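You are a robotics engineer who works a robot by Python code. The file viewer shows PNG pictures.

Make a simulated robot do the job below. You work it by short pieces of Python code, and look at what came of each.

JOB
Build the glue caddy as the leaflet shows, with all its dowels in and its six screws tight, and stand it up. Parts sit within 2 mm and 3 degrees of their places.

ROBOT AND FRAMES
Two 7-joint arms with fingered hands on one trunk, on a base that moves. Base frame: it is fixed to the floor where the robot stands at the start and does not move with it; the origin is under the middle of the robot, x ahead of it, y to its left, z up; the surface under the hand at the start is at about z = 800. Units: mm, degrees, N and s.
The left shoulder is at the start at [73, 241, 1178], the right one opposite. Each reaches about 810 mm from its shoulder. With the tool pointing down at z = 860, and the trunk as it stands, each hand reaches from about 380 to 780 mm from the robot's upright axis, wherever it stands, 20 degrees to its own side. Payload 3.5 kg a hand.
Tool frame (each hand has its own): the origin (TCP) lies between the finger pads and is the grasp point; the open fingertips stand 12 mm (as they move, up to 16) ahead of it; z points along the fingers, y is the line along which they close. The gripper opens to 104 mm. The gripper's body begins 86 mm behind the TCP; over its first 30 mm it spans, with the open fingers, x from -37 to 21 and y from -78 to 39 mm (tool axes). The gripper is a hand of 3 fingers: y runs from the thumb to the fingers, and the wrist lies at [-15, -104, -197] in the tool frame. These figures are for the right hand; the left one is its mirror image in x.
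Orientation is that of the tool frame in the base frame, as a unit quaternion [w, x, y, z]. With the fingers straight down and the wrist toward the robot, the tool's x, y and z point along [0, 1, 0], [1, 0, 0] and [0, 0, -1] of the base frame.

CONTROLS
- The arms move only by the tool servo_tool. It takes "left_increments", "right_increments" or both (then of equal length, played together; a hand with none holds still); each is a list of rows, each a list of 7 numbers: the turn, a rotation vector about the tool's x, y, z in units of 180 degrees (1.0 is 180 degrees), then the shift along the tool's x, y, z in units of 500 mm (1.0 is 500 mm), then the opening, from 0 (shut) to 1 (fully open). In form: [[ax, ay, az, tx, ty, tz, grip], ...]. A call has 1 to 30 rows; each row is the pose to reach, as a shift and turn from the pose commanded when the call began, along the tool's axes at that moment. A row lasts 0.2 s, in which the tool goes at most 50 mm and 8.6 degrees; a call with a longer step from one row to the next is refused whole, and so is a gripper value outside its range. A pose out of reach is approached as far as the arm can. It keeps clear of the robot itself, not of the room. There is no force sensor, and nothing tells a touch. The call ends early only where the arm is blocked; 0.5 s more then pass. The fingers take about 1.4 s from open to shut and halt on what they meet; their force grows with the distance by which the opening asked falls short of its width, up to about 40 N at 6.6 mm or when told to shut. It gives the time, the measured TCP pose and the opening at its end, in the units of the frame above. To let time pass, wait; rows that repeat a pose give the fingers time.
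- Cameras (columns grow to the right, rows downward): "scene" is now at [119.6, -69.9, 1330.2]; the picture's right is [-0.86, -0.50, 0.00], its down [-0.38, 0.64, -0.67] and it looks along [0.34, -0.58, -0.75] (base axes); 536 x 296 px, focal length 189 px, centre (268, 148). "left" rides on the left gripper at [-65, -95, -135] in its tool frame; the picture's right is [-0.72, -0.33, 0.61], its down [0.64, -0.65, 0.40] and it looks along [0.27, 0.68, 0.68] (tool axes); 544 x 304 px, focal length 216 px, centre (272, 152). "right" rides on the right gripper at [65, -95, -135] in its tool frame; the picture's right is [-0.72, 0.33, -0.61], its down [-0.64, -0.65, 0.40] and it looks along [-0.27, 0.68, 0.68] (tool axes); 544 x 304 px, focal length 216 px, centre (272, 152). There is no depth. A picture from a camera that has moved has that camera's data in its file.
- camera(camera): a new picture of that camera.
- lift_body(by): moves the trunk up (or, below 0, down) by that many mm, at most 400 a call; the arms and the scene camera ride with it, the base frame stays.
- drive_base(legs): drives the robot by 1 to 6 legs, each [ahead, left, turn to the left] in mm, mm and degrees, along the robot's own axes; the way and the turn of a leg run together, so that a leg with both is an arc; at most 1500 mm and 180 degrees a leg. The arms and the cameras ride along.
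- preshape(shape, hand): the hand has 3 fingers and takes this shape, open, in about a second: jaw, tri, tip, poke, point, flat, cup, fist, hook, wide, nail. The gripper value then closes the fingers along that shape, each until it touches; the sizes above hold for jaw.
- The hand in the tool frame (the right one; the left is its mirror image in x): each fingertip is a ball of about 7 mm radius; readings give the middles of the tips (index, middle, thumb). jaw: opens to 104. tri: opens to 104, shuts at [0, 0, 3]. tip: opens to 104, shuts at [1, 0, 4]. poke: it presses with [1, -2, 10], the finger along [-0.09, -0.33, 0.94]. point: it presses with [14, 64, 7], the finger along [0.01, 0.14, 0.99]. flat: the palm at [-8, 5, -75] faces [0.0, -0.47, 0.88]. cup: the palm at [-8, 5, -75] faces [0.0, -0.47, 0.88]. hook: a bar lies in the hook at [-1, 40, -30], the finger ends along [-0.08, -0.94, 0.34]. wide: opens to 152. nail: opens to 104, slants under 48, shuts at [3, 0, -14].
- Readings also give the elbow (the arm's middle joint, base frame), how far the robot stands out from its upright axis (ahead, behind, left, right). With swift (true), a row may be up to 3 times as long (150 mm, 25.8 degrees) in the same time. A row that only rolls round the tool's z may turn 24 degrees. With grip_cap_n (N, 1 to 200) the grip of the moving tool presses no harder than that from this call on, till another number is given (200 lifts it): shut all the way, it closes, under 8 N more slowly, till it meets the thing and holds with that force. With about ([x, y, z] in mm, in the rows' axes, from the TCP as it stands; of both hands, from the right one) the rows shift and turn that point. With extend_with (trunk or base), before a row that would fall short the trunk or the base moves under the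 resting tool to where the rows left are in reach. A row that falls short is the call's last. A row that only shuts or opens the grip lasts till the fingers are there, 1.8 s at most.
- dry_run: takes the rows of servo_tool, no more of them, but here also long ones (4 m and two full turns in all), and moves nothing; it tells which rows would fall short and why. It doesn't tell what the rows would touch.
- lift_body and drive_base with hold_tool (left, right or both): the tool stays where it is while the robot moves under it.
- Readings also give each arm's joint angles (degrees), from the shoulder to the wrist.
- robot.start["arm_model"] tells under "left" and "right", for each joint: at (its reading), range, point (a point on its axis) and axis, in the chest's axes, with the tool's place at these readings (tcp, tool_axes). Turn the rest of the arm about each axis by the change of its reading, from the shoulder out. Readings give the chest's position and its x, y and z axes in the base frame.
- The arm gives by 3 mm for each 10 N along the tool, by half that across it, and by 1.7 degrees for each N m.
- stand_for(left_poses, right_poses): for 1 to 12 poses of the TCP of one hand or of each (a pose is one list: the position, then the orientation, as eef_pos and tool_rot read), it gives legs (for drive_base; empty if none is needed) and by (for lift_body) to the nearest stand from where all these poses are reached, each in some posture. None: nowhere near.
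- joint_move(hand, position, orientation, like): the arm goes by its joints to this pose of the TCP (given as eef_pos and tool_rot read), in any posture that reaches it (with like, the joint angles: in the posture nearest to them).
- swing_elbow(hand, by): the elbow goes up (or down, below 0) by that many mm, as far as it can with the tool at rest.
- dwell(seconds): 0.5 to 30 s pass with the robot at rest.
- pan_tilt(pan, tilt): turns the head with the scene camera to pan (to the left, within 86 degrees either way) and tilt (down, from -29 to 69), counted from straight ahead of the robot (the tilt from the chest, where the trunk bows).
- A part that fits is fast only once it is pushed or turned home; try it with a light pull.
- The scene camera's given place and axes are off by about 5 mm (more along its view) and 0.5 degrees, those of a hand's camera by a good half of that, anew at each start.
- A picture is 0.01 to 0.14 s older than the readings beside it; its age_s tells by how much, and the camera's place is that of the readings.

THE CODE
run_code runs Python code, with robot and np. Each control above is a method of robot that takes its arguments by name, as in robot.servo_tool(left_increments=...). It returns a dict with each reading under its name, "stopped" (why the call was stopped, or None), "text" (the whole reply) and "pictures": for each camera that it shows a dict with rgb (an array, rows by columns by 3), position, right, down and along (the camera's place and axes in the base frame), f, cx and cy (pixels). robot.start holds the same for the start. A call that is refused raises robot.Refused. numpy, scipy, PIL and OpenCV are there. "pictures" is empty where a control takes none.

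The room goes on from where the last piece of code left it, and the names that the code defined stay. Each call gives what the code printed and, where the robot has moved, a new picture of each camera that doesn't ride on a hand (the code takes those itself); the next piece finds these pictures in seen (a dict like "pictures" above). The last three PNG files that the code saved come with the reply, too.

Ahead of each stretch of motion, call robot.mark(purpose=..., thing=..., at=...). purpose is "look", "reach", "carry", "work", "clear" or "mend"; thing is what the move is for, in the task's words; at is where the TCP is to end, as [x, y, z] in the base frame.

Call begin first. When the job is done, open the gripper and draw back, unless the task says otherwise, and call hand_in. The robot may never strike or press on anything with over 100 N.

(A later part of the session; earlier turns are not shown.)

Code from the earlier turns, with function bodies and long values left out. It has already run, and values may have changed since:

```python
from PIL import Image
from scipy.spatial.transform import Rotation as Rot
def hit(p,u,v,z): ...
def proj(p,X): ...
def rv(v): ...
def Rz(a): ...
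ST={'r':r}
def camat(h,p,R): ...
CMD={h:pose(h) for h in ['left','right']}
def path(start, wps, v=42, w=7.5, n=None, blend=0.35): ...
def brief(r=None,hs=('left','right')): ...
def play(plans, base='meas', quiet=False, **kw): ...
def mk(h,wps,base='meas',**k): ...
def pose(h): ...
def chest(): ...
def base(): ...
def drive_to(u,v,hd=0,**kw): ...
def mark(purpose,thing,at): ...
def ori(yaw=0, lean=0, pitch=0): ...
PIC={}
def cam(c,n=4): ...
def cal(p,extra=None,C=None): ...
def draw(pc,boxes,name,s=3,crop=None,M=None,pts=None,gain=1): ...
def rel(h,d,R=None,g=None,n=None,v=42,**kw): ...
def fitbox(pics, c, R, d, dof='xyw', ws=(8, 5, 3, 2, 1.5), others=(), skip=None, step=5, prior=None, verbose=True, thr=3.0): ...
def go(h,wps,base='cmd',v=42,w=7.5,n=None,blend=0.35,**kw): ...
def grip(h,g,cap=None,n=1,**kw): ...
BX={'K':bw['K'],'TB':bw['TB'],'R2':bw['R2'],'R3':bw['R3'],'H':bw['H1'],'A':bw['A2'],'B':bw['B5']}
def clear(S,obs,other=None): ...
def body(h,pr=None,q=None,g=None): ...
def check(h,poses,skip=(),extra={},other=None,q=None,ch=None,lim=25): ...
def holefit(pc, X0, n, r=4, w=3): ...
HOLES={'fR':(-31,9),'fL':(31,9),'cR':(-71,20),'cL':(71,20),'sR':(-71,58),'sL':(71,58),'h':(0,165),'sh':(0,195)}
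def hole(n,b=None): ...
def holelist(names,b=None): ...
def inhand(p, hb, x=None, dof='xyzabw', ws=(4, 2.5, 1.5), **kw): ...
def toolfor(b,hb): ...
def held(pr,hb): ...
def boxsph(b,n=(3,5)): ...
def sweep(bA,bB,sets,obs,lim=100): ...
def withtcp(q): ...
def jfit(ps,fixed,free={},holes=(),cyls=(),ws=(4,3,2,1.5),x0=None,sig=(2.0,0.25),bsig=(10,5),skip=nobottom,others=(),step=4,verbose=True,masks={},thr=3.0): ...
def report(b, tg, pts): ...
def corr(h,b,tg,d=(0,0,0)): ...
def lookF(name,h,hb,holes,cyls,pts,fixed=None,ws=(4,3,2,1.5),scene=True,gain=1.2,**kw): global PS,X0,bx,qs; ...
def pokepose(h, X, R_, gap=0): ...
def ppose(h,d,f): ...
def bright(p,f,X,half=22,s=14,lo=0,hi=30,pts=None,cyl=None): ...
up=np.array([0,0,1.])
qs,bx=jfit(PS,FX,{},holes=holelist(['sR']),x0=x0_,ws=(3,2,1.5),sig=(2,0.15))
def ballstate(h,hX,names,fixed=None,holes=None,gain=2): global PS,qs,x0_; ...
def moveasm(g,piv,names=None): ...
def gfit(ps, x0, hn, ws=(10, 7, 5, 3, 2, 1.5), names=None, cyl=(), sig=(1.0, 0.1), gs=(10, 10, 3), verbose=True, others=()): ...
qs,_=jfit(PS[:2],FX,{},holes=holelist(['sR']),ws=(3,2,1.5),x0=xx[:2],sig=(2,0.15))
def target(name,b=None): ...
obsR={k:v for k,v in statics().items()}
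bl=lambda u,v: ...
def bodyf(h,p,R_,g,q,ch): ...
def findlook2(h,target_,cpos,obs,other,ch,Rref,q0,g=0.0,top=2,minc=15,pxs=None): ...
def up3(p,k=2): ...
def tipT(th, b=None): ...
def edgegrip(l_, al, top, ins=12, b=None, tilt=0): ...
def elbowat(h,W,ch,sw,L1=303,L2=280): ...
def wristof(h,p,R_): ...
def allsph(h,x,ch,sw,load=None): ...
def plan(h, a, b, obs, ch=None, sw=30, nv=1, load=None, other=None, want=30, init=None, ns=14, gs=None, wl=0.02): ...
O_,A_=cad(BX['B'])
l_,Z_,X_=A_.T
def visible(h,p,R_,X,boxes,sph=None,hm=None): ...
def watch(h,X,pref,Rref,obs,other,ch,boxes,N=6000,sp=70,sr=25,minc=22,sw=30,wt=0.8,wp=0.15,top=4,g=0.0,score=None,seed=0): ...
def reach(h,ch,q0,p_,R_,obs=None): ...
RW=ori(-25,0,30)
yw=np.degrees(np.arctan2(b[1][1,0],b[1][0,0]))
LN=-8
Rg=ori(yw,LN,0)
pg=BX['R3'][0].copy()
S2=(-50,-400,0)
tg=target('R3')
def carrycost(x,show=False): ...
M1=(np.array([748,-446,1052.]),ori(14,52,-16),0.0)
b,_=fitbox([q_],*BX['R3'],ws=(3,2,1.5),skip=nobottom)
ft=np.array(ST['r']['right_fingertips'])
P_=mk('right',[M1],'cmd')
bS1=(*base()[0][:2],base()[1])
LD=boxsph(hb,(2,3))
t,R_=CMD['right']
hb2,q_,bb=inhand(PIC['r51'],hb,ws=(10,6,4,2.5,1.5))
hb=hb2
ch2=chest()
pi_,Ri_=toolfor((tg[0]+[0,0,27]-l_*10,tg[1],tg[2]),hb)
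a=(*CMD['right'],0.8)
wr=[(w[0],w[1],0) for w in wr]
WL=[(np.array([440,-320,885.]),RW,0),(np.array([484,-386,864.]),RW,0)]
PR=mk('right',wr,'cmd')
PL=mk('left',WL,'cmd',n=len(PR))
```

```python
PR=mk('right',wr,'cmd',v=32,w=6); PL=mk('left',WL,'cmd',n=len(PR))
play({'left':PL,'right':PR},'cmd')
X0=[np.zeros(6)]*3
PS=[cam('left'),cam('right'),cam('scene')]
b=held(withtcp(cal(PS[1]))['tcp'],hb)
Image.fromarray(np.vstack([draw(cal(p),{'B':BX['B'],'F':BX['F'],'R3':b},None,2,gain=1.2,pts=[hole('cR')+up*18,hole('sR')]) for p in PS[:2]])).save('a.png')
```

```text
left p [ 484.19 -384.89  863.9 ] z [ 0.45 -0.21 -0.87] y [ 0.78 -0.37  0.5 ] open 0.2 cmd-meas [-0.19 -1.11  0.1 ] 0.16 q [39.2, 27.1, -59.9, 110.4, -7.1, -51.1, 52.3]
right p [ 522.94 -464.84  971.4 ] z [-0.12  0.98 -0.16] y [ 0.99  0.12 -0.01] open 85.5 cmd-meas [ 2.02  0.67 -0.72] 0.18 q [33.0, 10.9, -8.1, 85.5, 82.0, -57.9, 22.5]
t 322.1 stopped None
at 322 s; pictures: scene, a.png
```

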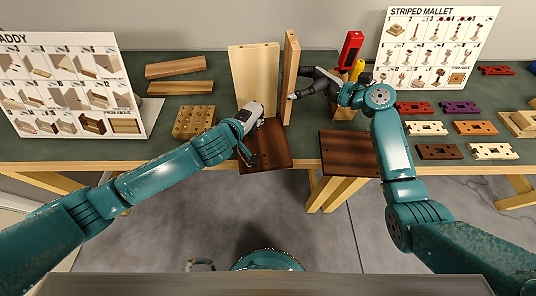

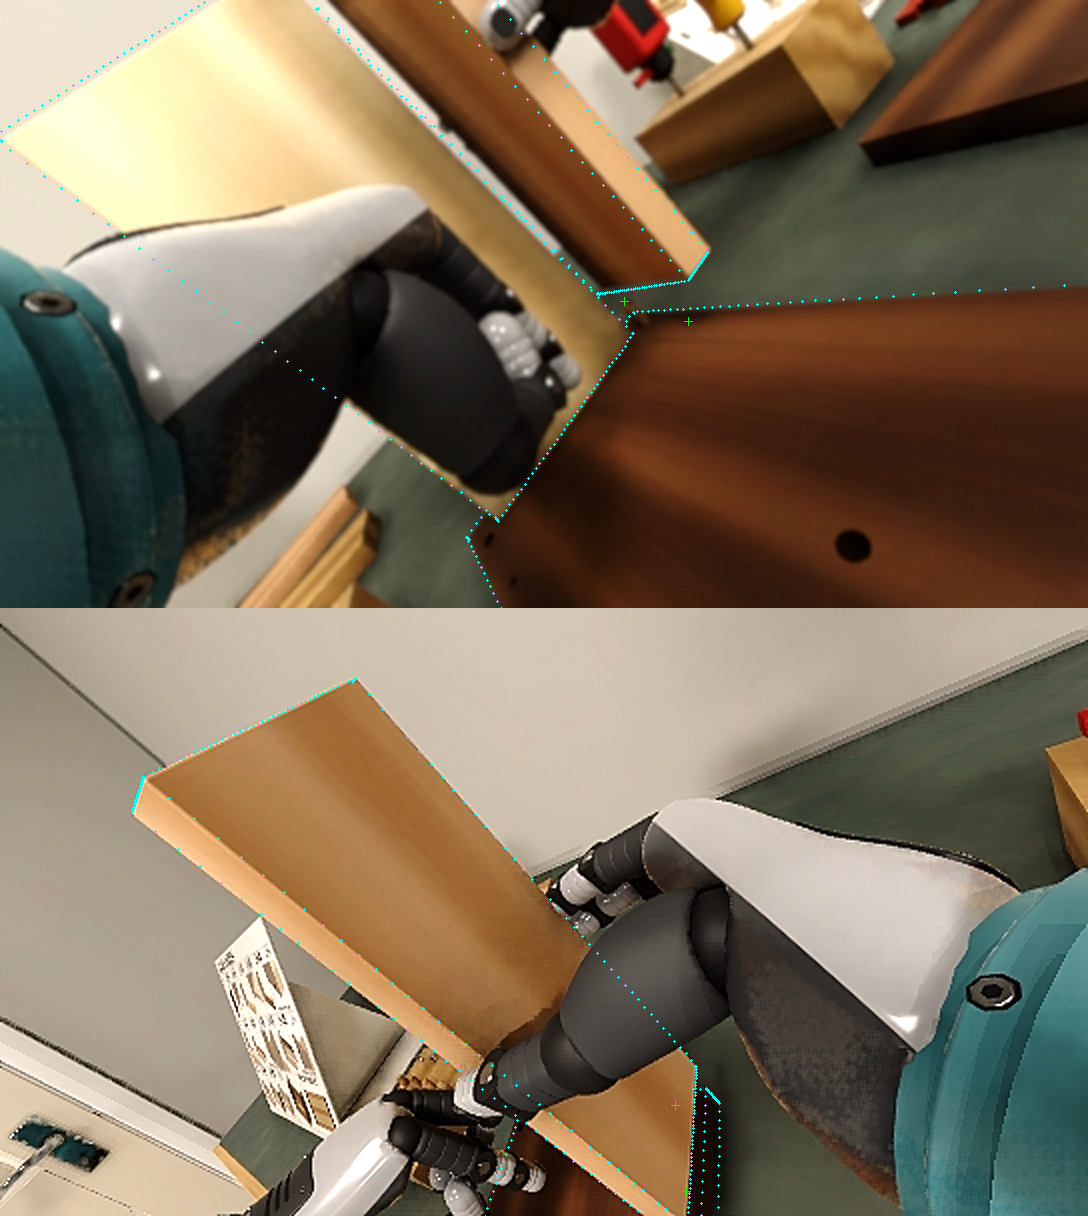

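```python
print(HOLES)
RP=[np.array([20,-125,0.]),np.array([-18,-125,0.]),np.array([20,125,0.])]
FX={'B':BX['B'],'F':BX['F']}
hb2=lookF('R3','right',hb,holelist(['cL','sL']),[],RP,fixed=FX,ws=(5,4,3,2,1.5))
X=hit(qs[0],853/2,546/2,818.2); Y,rr,nn=holefit(qs[0],X,up,3.8); print(A_.T@(Y-O_),rr,nn)
```

```text
{'fR': (-30, 9), 'fL': (30, 9), 'cR': (-71, 20), 'cL': (71, 20), 'sR': (-71, 58), 'sL': (71, 58), 'h': (0, 165), 'sh': (0, 195)}
left [-0.38 -0.32 -1.21  0.16 -0.04  0.03] [(273, 0.09), (4, 0.05), 0]
right [-0.1  -2.87 -3.28 -0.19  0.21 -0.29] [(151, 0.11), 0, 0]
scene [ 0.44 -0.35 -1.37  0.02  0.03  0.11] [(169, 0.2), 0, 0]
R3 sd [0.39 0.19 0.24 0.08 0.13 0.16]
offsets [[-2.91, -11.44, 28.69], [-2.91, -10.92, 28.43], [-4.69, -13.37, 28.69]] tilt [ 0.45 -0.4  -0.77]
in hand [-1.1 -0.9 -0.6] [-1.   0.8 -0.2] cmd-true [ 2.6  1.8 -2.6]
[ -0.02 165.16   0.  ] 3.672715951769587 24
at 322 s; pictures: a.png
```

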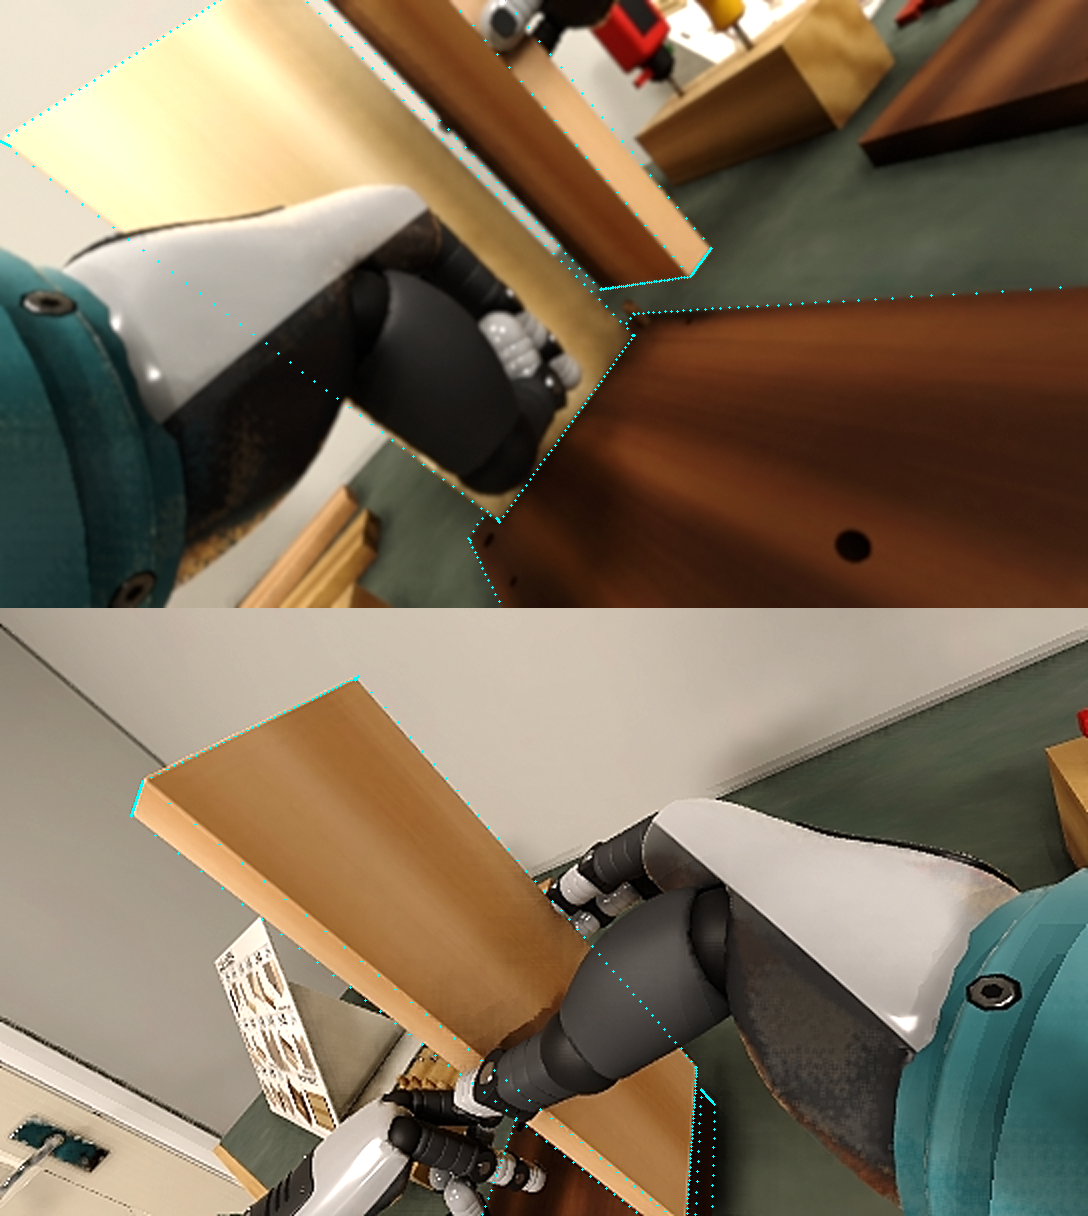

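```python
hb=hb2
p_,R_=corr('right',bx['R3'],tg,up*20.5-l_*0.5)
go('right',[(p_,R_,0)],n=3)
hb2=lookF('R3','right',hb,holelist(['cL','sL','h']),[],RP,fixed=FX)
```

```text
right p [ 525.6  -453.35  964.7 ] z [-0.13  0.98 -0.17] y [ 0.99  0.13 -0.01] open 85.5 cmd-meas [ 1.43  1.25 -2.06] 0.34 q [34.2, 12.4, -12.4, 83.6, 84.1, -54.5, 21.6]
t 323.0 stopped None
left [-0.23 -0.39 -1.01  0.23 -0.07  0.  ] [(226, 0.12), (6, 0.06), 0]
right [ 0.08 -1.8  -3.07 -0.07  0.08 -0.12] [(151, 0.09), 0, 0]
scene [ 0.06 -0.21 -1.65  0.02  0.07  0.14] [(152, 0.23), 0, 0]
R3 sd [0.4  0.23 0.29 0.09 0.13 0.29]
offsets [[0.34, -1.22, 21.38], [0.33, -0.84, 21.18], [-0.98, -0.99, 21.39]] tilt [-0.05 -0.3  -0.57]
in hand [0.  0.1 0. ] [-0.1 -0.1 -0. ] cmd-true [ 3.   2.3 -3.3]
at 323 s; pictures: scene, a.png
```

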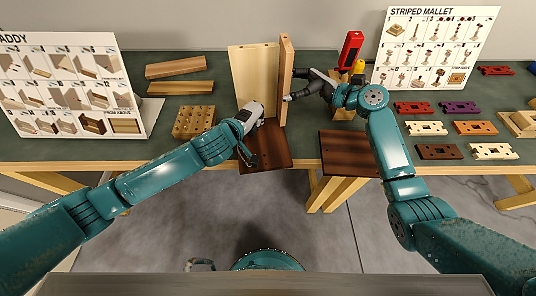

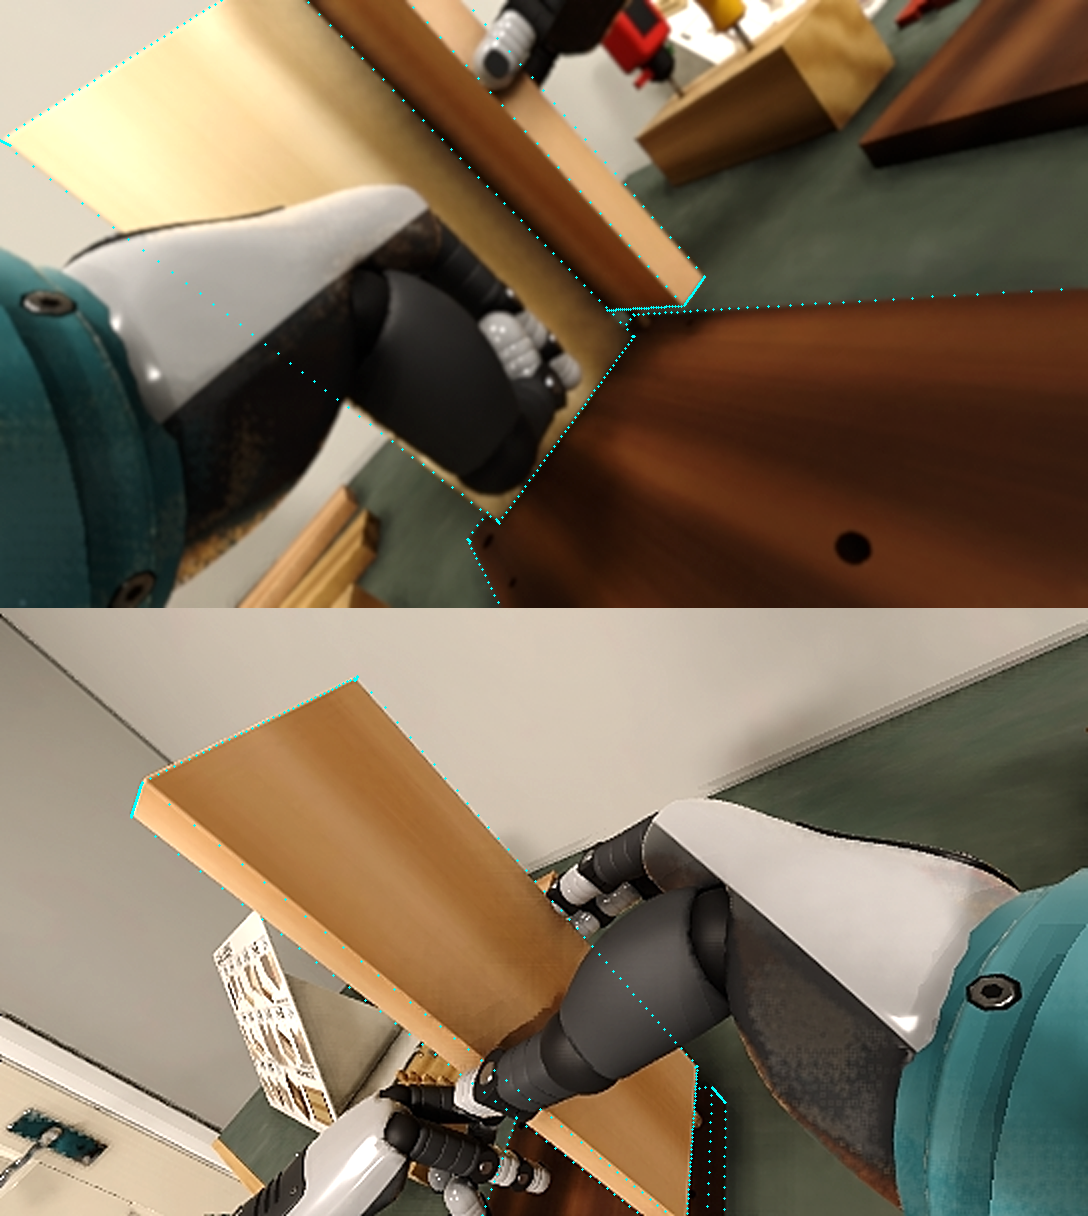

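```python
hb=hb2
mark('work','front rail',CMD['right'][0]-up*12)
p_,R_=corr('right',bx['R3'],tg,up*19.5-l_*0.1)
play({'right':[(p_,R_,0),(p_,R_,0)]+[(p_-up*d,R_,0) for d in (1.5,3,4.5,6)]},'cmd')
hb2=lookF('R3','right',hb,holelist(['cL','sL','h']),[],RP,fixed=FX); print(ST['r']['right_fingertips'])
```

```text
right p [ 526.94 -451.85  957.3 ] z [-0.14  0.98 -0.16] y [ 0.99  0.14 -0.02] open 84.8 cmd-meas [ 0.29  0.61 -2.44] 0.2 q [34.8, 11.9, -12.4, 81.3, 85.3, -55.2, 19.8]
t 324.4 stopped None
left [-0.26 -0.42 -1.13  0.25  0.03  0.09] [(215, 0.12), (6, 0.05), 0]
right [-0.17 -1.51 -2.69 -0.1   0.1  -0.11] [(155, 0.1), 0, 0]
scene [ 0.14 -0.1  -1.58  0.01  0.07  0.2 ] [(150, 0.22), 0, 0]
R3 sd [0.38 0.21 0.28 0.09 0.12 0.29]
offsets [[-1.0, -0.32, 15.66], [-1.01, -0.17, 16.11], [1.94, -0.35, 15.66]] tilt [ 0.02  0.67 -0.2 ]
in hand [ 0.8 -0.2 -0.1] [-0.5 -0.2  0.7] cmd-true [ 2.3  2.4 -4.9]
[[6.0, 45.1, 5.1], [-12.1, 45.9, 3.3], [0.4, -42.0, 5.0]]
at 324 s; pictures: scene, a.png
```

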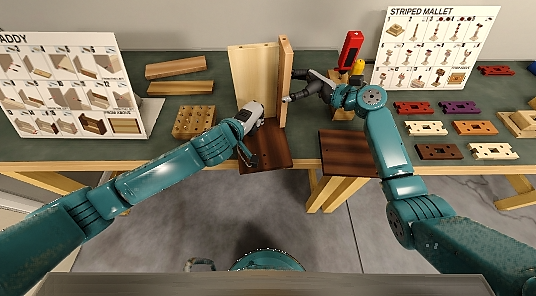

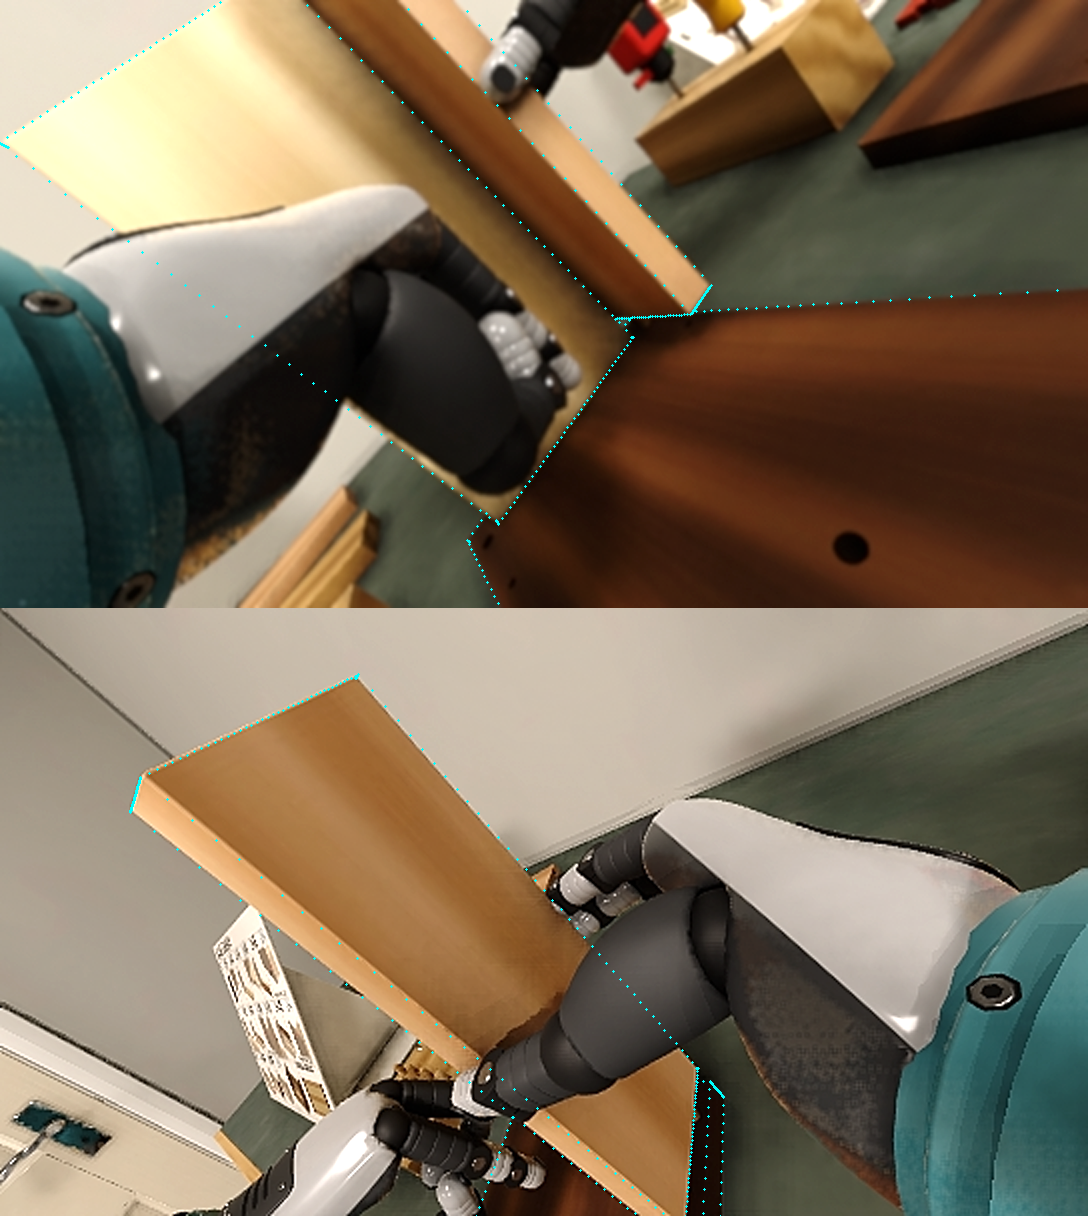

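```python
hb=hb2
p0,R0=CMD['right']; foot=hole('cR')+up*16
P_=[]
for k in range(1,6):
    dR=rv(l_*(-1.3*k/5)); P_.append((p0-up*1.2*k+Z_*0.15*k,Rz(0.1*k/5)@dR@R0,0))
play({'right':P_},'cmd')
hb2=lookF('R3','right',hb,holelist(['cL','sL','h']),[],RP,fixed=FX); print(ST['r']['right_fingertips'])
```

```text
right p [ 526.44 -451.4   955.3 ] z [-0.14  0.98 -0.16] y [0.99 0.14 0.01] open 84.7 cmd-meas [ 0.05  0.05 -6.44] 0.68 q [34.5, 12.6, -13.4, 80.6, 88.1, -53.6, 16.6]
t 325.9 stopped None
left [-0.25 -0.42 -1.18  0.26  0.02  0.07] [(220, 0.12), (6, 0.03), 0]
right [ 0.08 -0.69 -2.98 -0.13  0.12 -0.14] [(158, 0.1), 0, 0]
scene [ 0.34 -0.31 -1.56 -0.    0.05  0.2 ] [(152, 0.24), 0, 0]
R3 sd [0.38 0.2  0.28 0.09 0.13 0.28]
offsets [[-1.0, -0.46, 13.59], [-1.01, -0.08, 13.89], [0.93, -0.7, 13.61]] tilt [ 0.06  0.44 -0.55]
in hand [ 1.7 -0.2  0. ] [ 0.  -0.3  1.2] cmd-true [ 1.8  2.8 -7.1]
[[6.0, 45.1, 5.1], [-11.4, 46.2, 3.5], [1.2, -43.6, 5.4]]
at 326 s; pictures: scene, a.png
```

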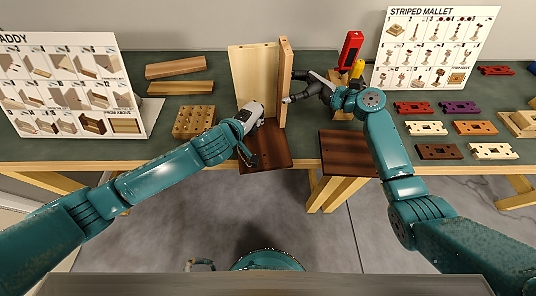

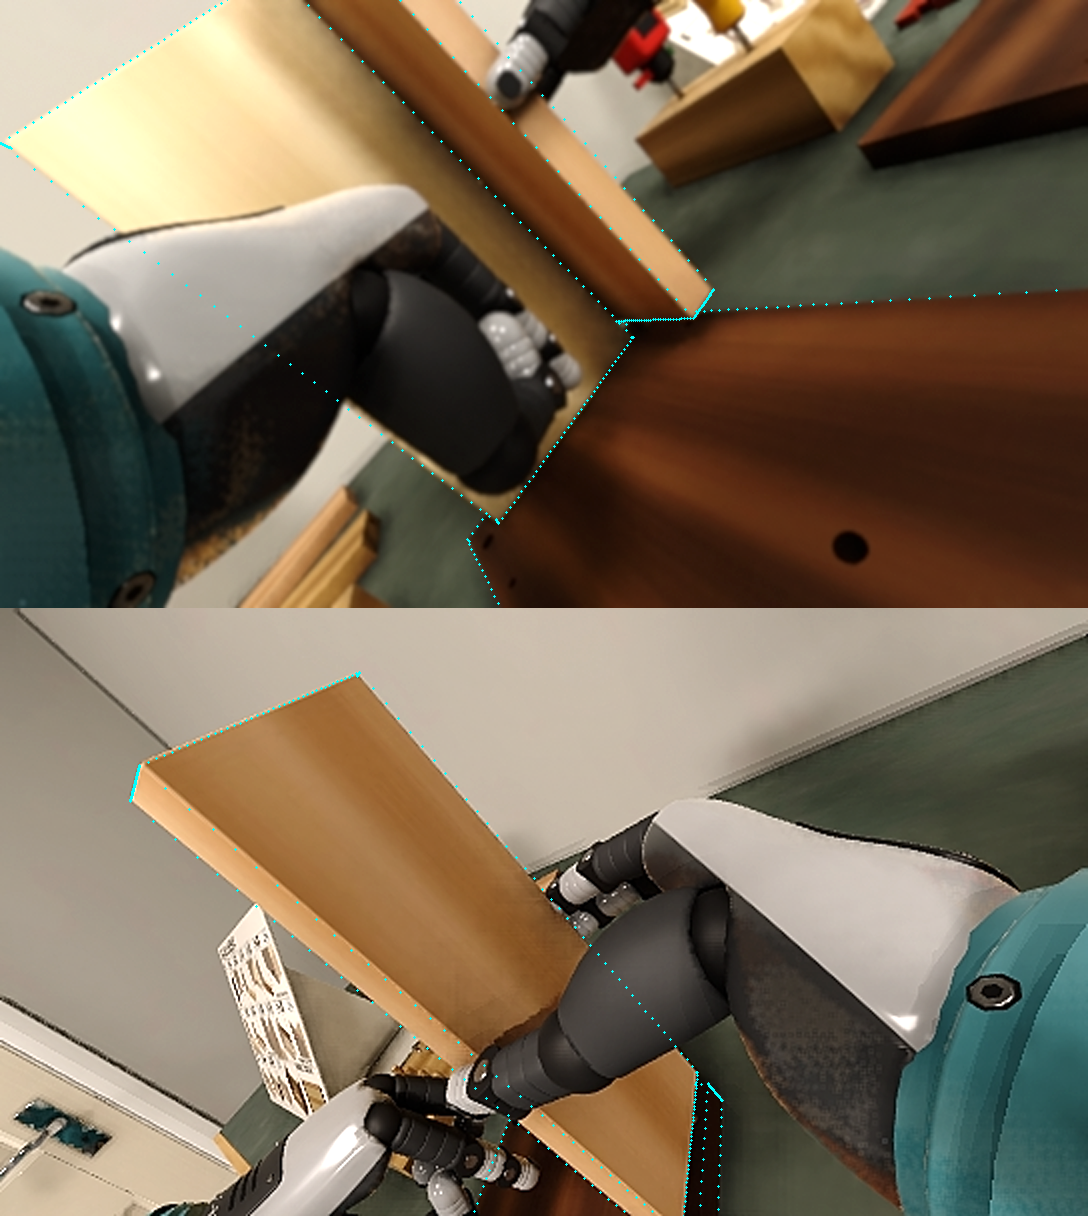

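```python
hb=hb2; BX['R3']=bx['R3']; obsN={**obsR,'R3':BX['R3']}
topR=BX['R3'][0]+BX['R3'][1]@[20,125,0]; print(topR)
RPk=ori(-25,0,10); pp=pokepose('left',topR,RPk,gap=5)
a=(*CMD['left'],0); oth=body('right',g=.8)
wl=plan('left',a,(pp+[0,0,8],RPk,0),obsN,ch2,sw=45,nv=2,other=oth,want=28,init=[(np.array([455,-380,960.]),ori(-25,0,25),0),(np.array([490,-420,1115.]),ori(-25,0,14),0)])
PL=mk('left',wl+[(pp,RPk,0)],'cmd'); check('left',PL,other=oth,lim=40)
c=camat('right',*pose('right')); print(proj(c,topR))
```

```text
[ 546.85 -447.25 1081.81]
via [([455.0, -385.0, 959.0], 0), ([493.0, -399.0, 1119.0], 2)] viol 0.0
left rows 10 ikerr 0.0 jmargin 19 q [ 82.   3. -49.  85.  36. -89.  33.] elbow [ 320. -170. 1117.] {'R3': (1, 9), 'F': (16, 9), 'other': (39, 1)}
[156.96  51.4 ]
at 326 s; pictures: none, as the robot has not moved
```

```python
mark('reach','front rail',pp)
p0,R0=CMD['right']; c_=hole('cR'); dR=Rz(0.6)
PR=path((p0,R0,0),[(c_+dR@(p0-c_)+up*1.5,dR@R0,0)],n=len(PL))
play({'left':PL,'right':PR},'cmd')
def pressview(name,h,x0=None,fixed=None,pts=RP,bs=[.6,.6,10,2,2,1],show=True,ws=(4,3,2,1.5),holes=()):
    global qs,bx,PS,X0
    PS=[cam('left'),cam('right'),cam('scene')]
    qs,bx=jfit(PS,fixed or FX,{name:BX[name]},holes=holes,ws=ws,x0=x0,sig=(2,0.15),bsig={name:bs},verbose=False); report(bx[name],target(name),pts); X0=[q['x'] for q in qs]
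    t,R_=qs[0 if h=='left' else 1]['tcp']; ball=t+R_@ST['r'][h+'_fingertips'][0]; print(ST['r'][h+'_fingertips'][0],'ball in board',(bx[name][1].T@(ball-bx[name][0])).round(1),'cmd-true',(CMD[h][0]-t).round(1),'cmd-meas',(CMD[h][0]-pose(h)[0]).round(1))
    if show: Image.fromarray(np.vstack([draw(p,bx,None,2,gain=1.1,pts=[ball]) for p in qs[:2]])).save('a.png')
    return ball
ball=pressview('R3','left',x0=[np.zeros(6),X0[1],X0[2]])
```

```text
left p [ 548.45 -445.06 1095.6 ] z [ 0.16 -0.07 -0.98] y [ 0.89 -0.42  0.17] open 0.2 cmd-meas [-0.45 -0.75  1.03] 0.26 q [84.3, 5.6, -52.7, 85.6, 39.0, -86.5, 36.0]
right p [ 525.79 -452.2   954.1 ] z [-0.14  0.98 -0.16] y [0.99 0.15 0.01] open 84.5 cmd-meas [ 0.76  0.65 -3.74] 0.46 q [34.8, 12.8, -13.5, 80.6, 88.2, -54.1, 16.9]
t 329.1 stopped None
offsets [[-0.38, -0.32, 12.63], [-0.39, -0.4, 12.69], [0.04, -0.88, 12.65]] tilt [0.14 0.1  0.16]
[-2.4, -0.4, 2.6] ball in board [ 20.3 138.7   0.6] cmd-true [ 0.7  0.1 -0.5] cmd-meas [-0.4 -0.7  1. ]
at 329 s; pictures: scene, a.png
```

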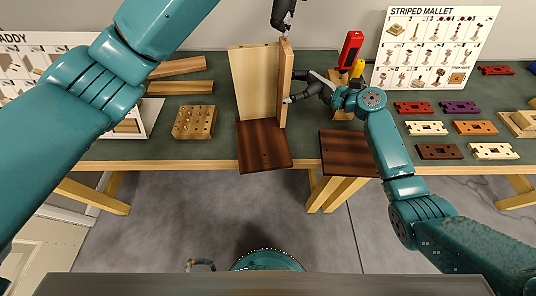

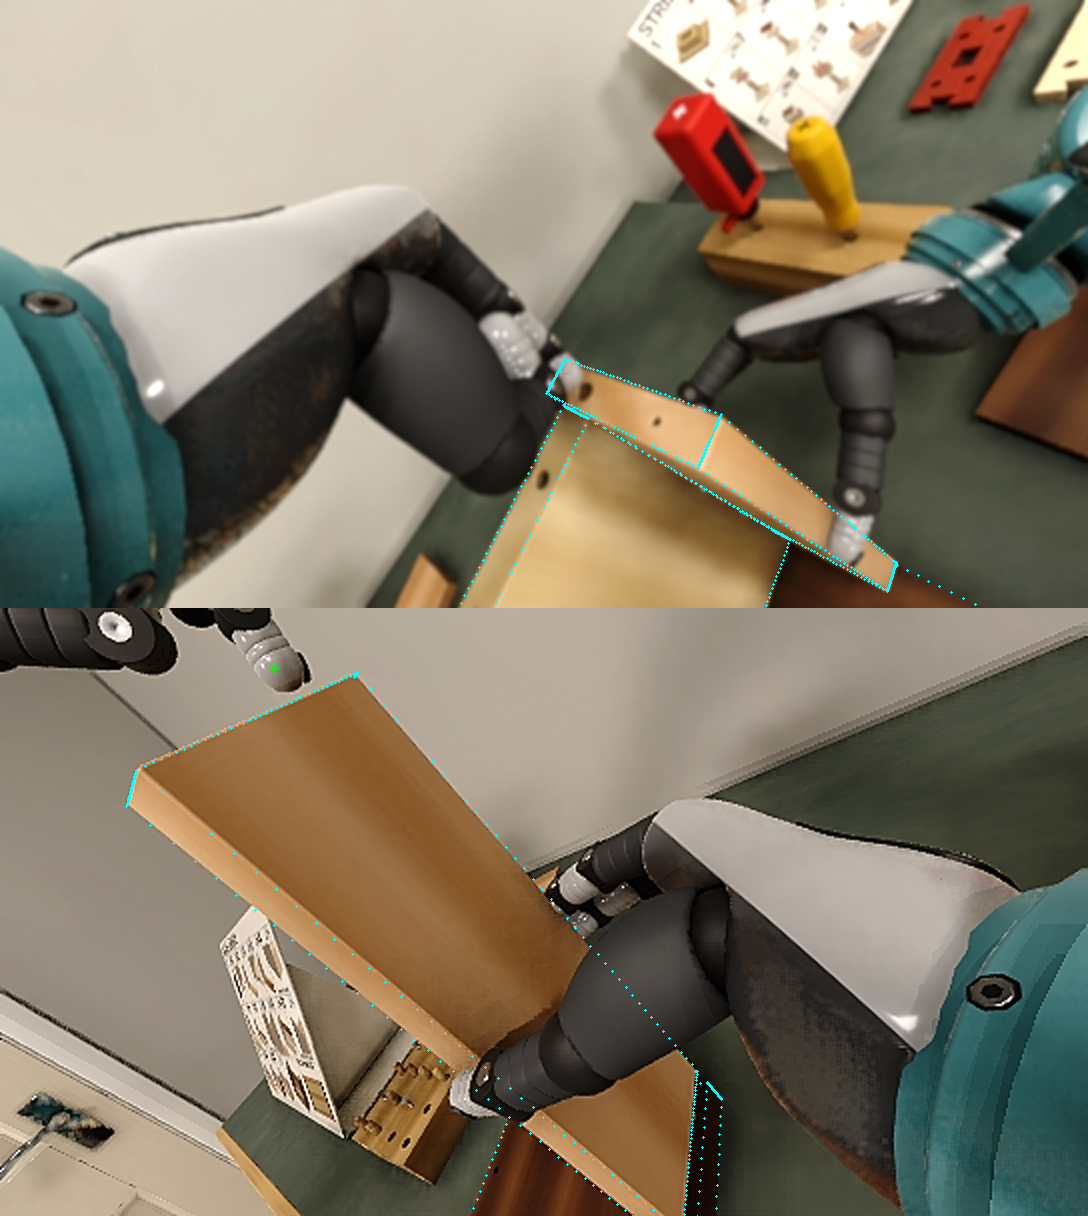

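```python
PIC['l52']=PS[0]; PIC['r52']=PS[1]; BX['R3']=bx['R3']
mark('work','front rail',CMD['left'][0]-up*44)
PB={'left':(CMD['left'][0]-up*7.3+l_*0.4,CMD['left'][1])}
pr0=CMD['right']
L=[(CMD['left'][0]-up*4,RPk,0),ppose('left',0,0),ppose('left',0,14),ppose('left',0.5,24),ppose('left',2.2,32)]
Rr=[(pr0[0]-up*d,pr0[1],0) for d in (0,0,0,0.5,1.5)]
play({'left':L,'right':Rr},'cmd',quiet=True)
grip('right',0.98,quiet=True)
play({'left':[ppose('left',d,4.3*(5.2+d)) for d in (3.5,4.8,6.1,7.4)]},'cmd')
ball=pressview('R3','left',x0=X0,ws=(7,5,3,2,1.5))
```

```text
tips [[5.8, 56.5, 3.1], [-10.9, 57.7, 3.6], [0.1, -59.2, 1.8]]
left p [ 548.08 -445.74 1080.5 ] z [ 0.18 -0.09 -0.98] y [ 0.89 -0.41  0.2 ] open 0.2 cmd-meas [ -1.85   1.13 -15.55] 1.67 q [81.7, 6.4, -53.3, 87.7, 36.8, -84.5, 37.0]
t 338.3 stopped None
offsets [[-0.24, -1.54, 4.56], [-0.25, -2.35, 4.48], [-0.86, 0.38, 4.57]] tilt [-0.43 -0.14  1.24]
[-1.5, -2.1, 2.2] ball in board [ 20.4 133.    1.3] cmd-true [ -1.4   2.3 -18.4] cmd-meas [ -1.9   1.1 -15.6]
at 338 s; pictures: scene, a.png
```

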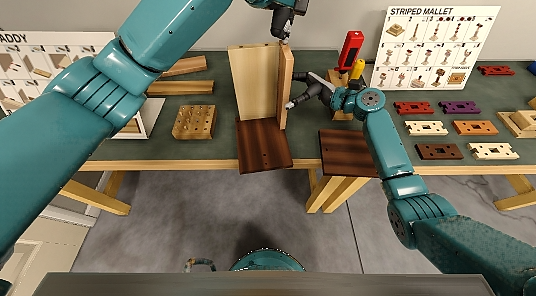

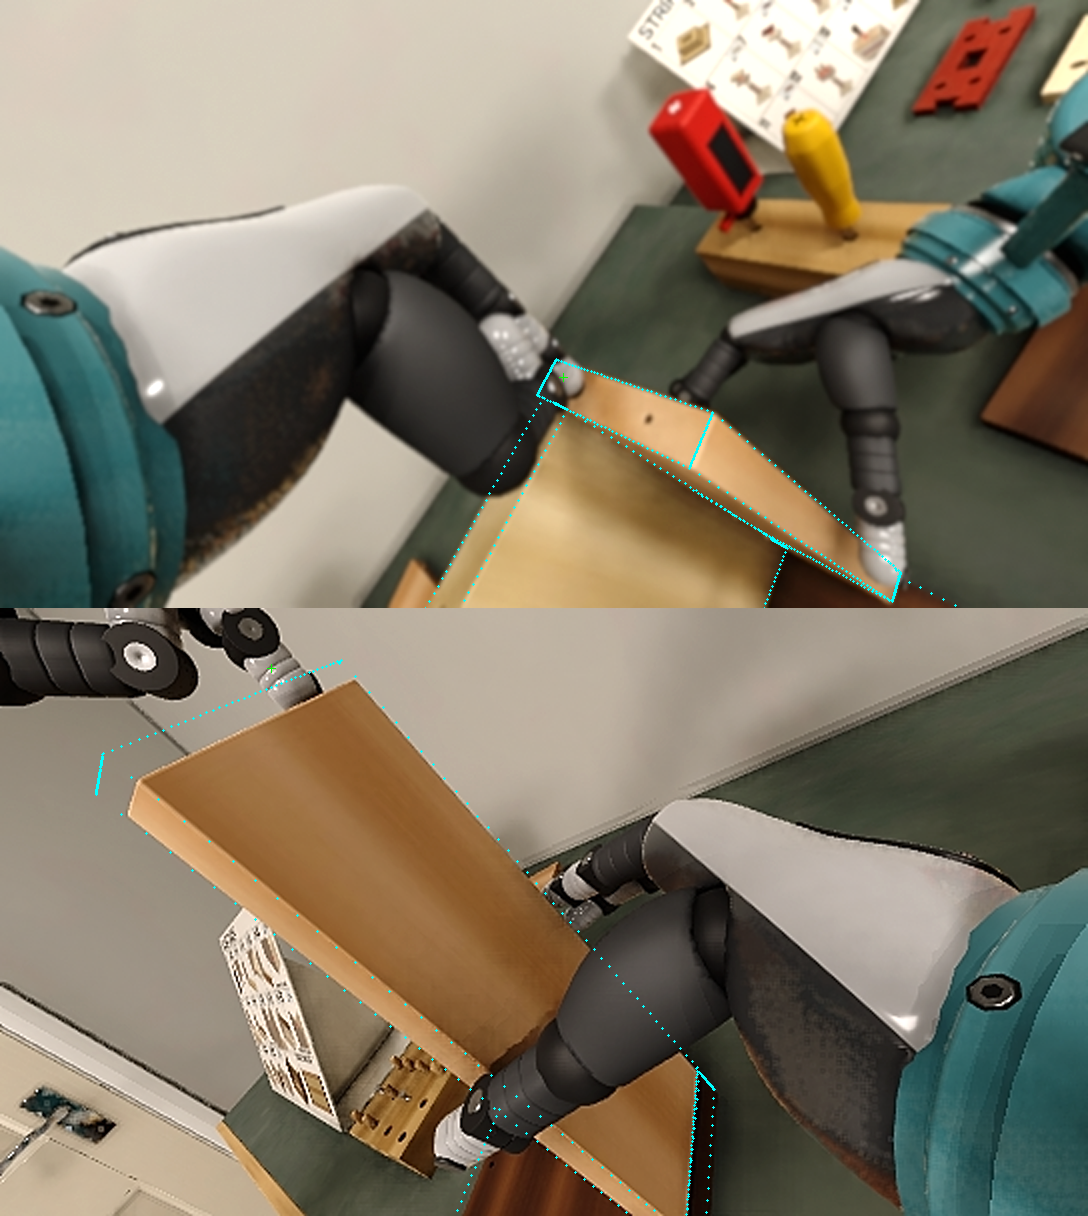

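```python
BX['R3']=(tg[0]+up*5,tg[1],tg[2])
ball=pressview('R3','left',x0=[np.zeros(6),np.array([0,-1,-2.8,-.1,.1,-.1]),np.array([.2,-.3,-1.5,0,.05,.2])],ws=(3,2,1.5)); print(X0)
```

```text
offsets [[0.82, -0.0, 2.97], [0.85, -1.32, 2.71], [-0.93, 1.17, 2.96]] tilt [-0.27 -0.4   1.99]
[-1.5, -2.1, 2.2] ball in board [ 21.4 133.9   1.8] cmd-true [ -2.2   1.9 -17.7] cmd-meas [ -1.9   1.1 -15.6]
[array([-0.87, -1.36,  0.19,  0.09, -0.06, -0.12]), array([ 4.41,  2.73, -4.86,  0.01,  0.07,  0.15]), array([-0.67, -1.04, -0.04, -0.07,  0.15,  0.06])]
at 338 s; pictures: a.png
```

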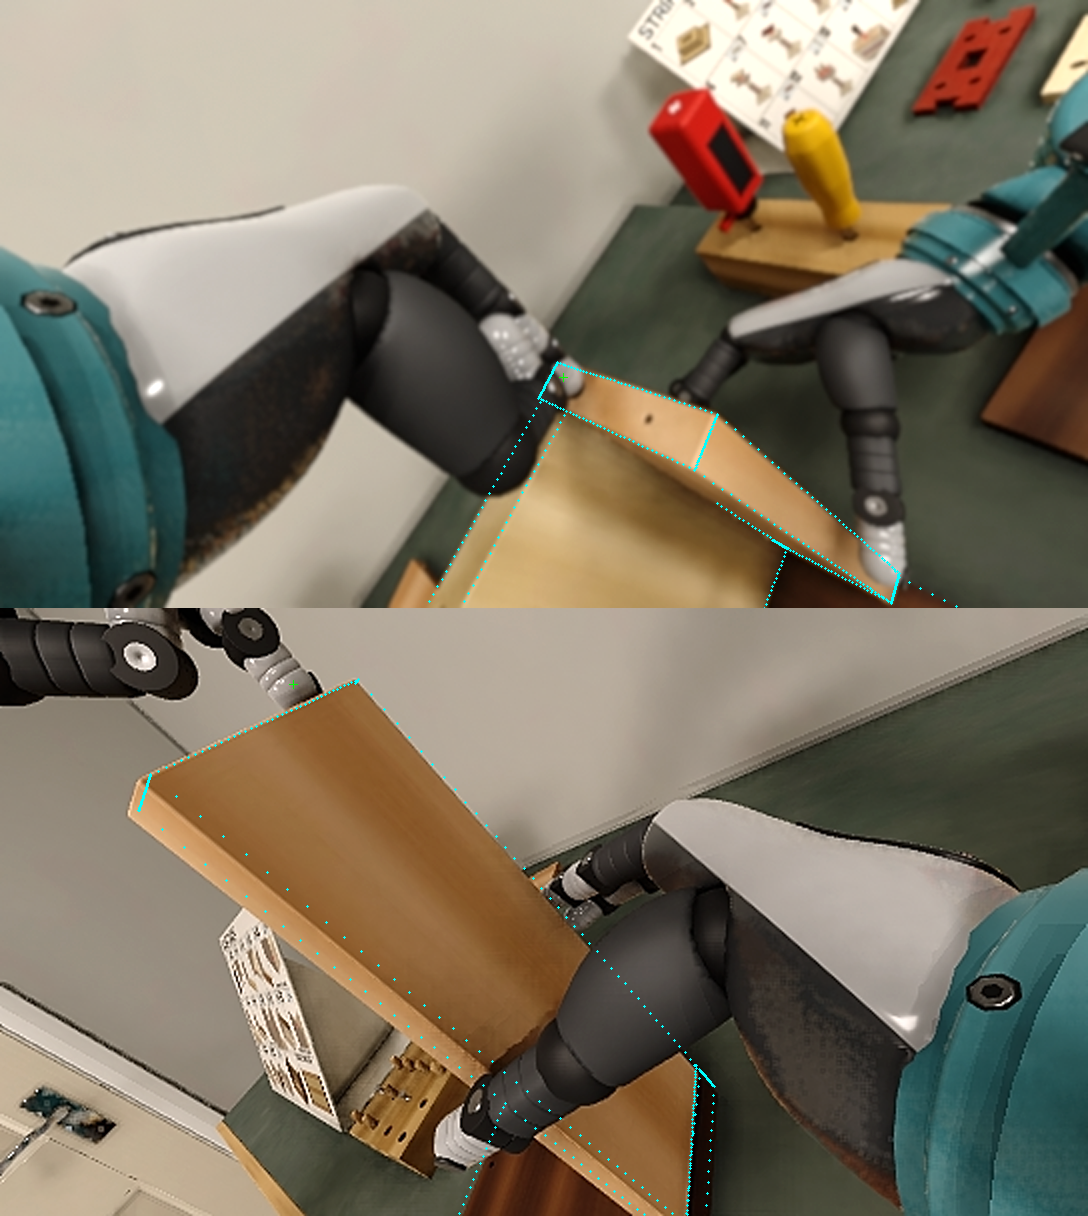

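```python
brief(ST['r'],('left','right'))
xr=np.array([0,-1,-2.8,-.1,.1,-.1])
b0_=(tg[0]+up*5,tg[1],tg[2])
Image.fromarray(np.vstack([draw(cal(p,x),{**FX,'R3':b0_},None,2,gain=1.1) for p,x in zip(PS[:2],[None,xr])])).save('a.png')
for p,x in zip(PS,[None,xr,None]):
    b,_=fitbox([cal(p,x)],*b0_,dof='xyzabw',ws=(8,6,4,3,2,1.5),prior=(4,4,4,1,1,3),others=[BX['F'],BX['B']]); report(b,tg,RP)
draw(cal(PS[2]),{**FX,'R3':b0_},'b.png',6,(215,20,345,180))
```

```text
left p [ 548.08 -445.74 1080.5 ] z [ 0.18 -0.09 -0.98] y [ 0.89 -0.41  0.2 ] open 0.2 cmd-meas [ -1.85   1.13 -15.55] 1.67 q [81.7, 6.4, -53.3, 87.7, 36.8, -84.5, 37.0]
right p [ 527.07 -451.91  947.9 ] z [-0.15  0.97 -0.16] y [0.99 0.16 0.01] open 97.7 cmd-meas [-0.53  0.35  0.96] 0.3 q [35.1, 12.5, -13.4, 78.8, 88.9, -54.7, 15.2]
t 338.3 stopped None
fit [ 524.09 -448.43  945.3 ] turn [89.96  7.35  7.71] dx [-1.96  1.2  -2.9   0.21 -0.21  1.14] sd [0.61 0.31 1.5  0.08 0.18 0.48] n [73] med [0.11]
offsets [[-1.25, 2.25, 2.18], [-1.24, 1.49, 2.02], [-2.29, 1.49, 2.18]] tilt [ 0.17 -0.24  1.14]
fit [ 524.24 -447.85  949.61] turn [89.69  7.79  8.58] dx [-1.81  1.78  1.41 -0.   -0.51  1.98] sd [0.15 0.26 0.18 0.17 0.08 0.23] n [156] med [0.07]
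offsets [[-0.45, 2.57, 6.59], [-0.42, 1.26, 6.26], [-2.63, 2.86, 6.58]] tilt [-0.08 -0.5   1.98]
fit [ 526.   -449.25  945.88] turn [89.82  6.82  7.56] dx [-0.04  0.38 -2.32  0.06 -0.47  0.71] sd [2.86 0.91 2.11 0.29 0.64 1.23] n [46] med [0.13]
offsets [[1.04, 0.62, 2.85], [1.04, 0.15, 2.54], [-1.01, 0.64, 2.84]] tilt [-0.01 -0.47  0.71]
at 338 s; pictures: a.png, b.png
```

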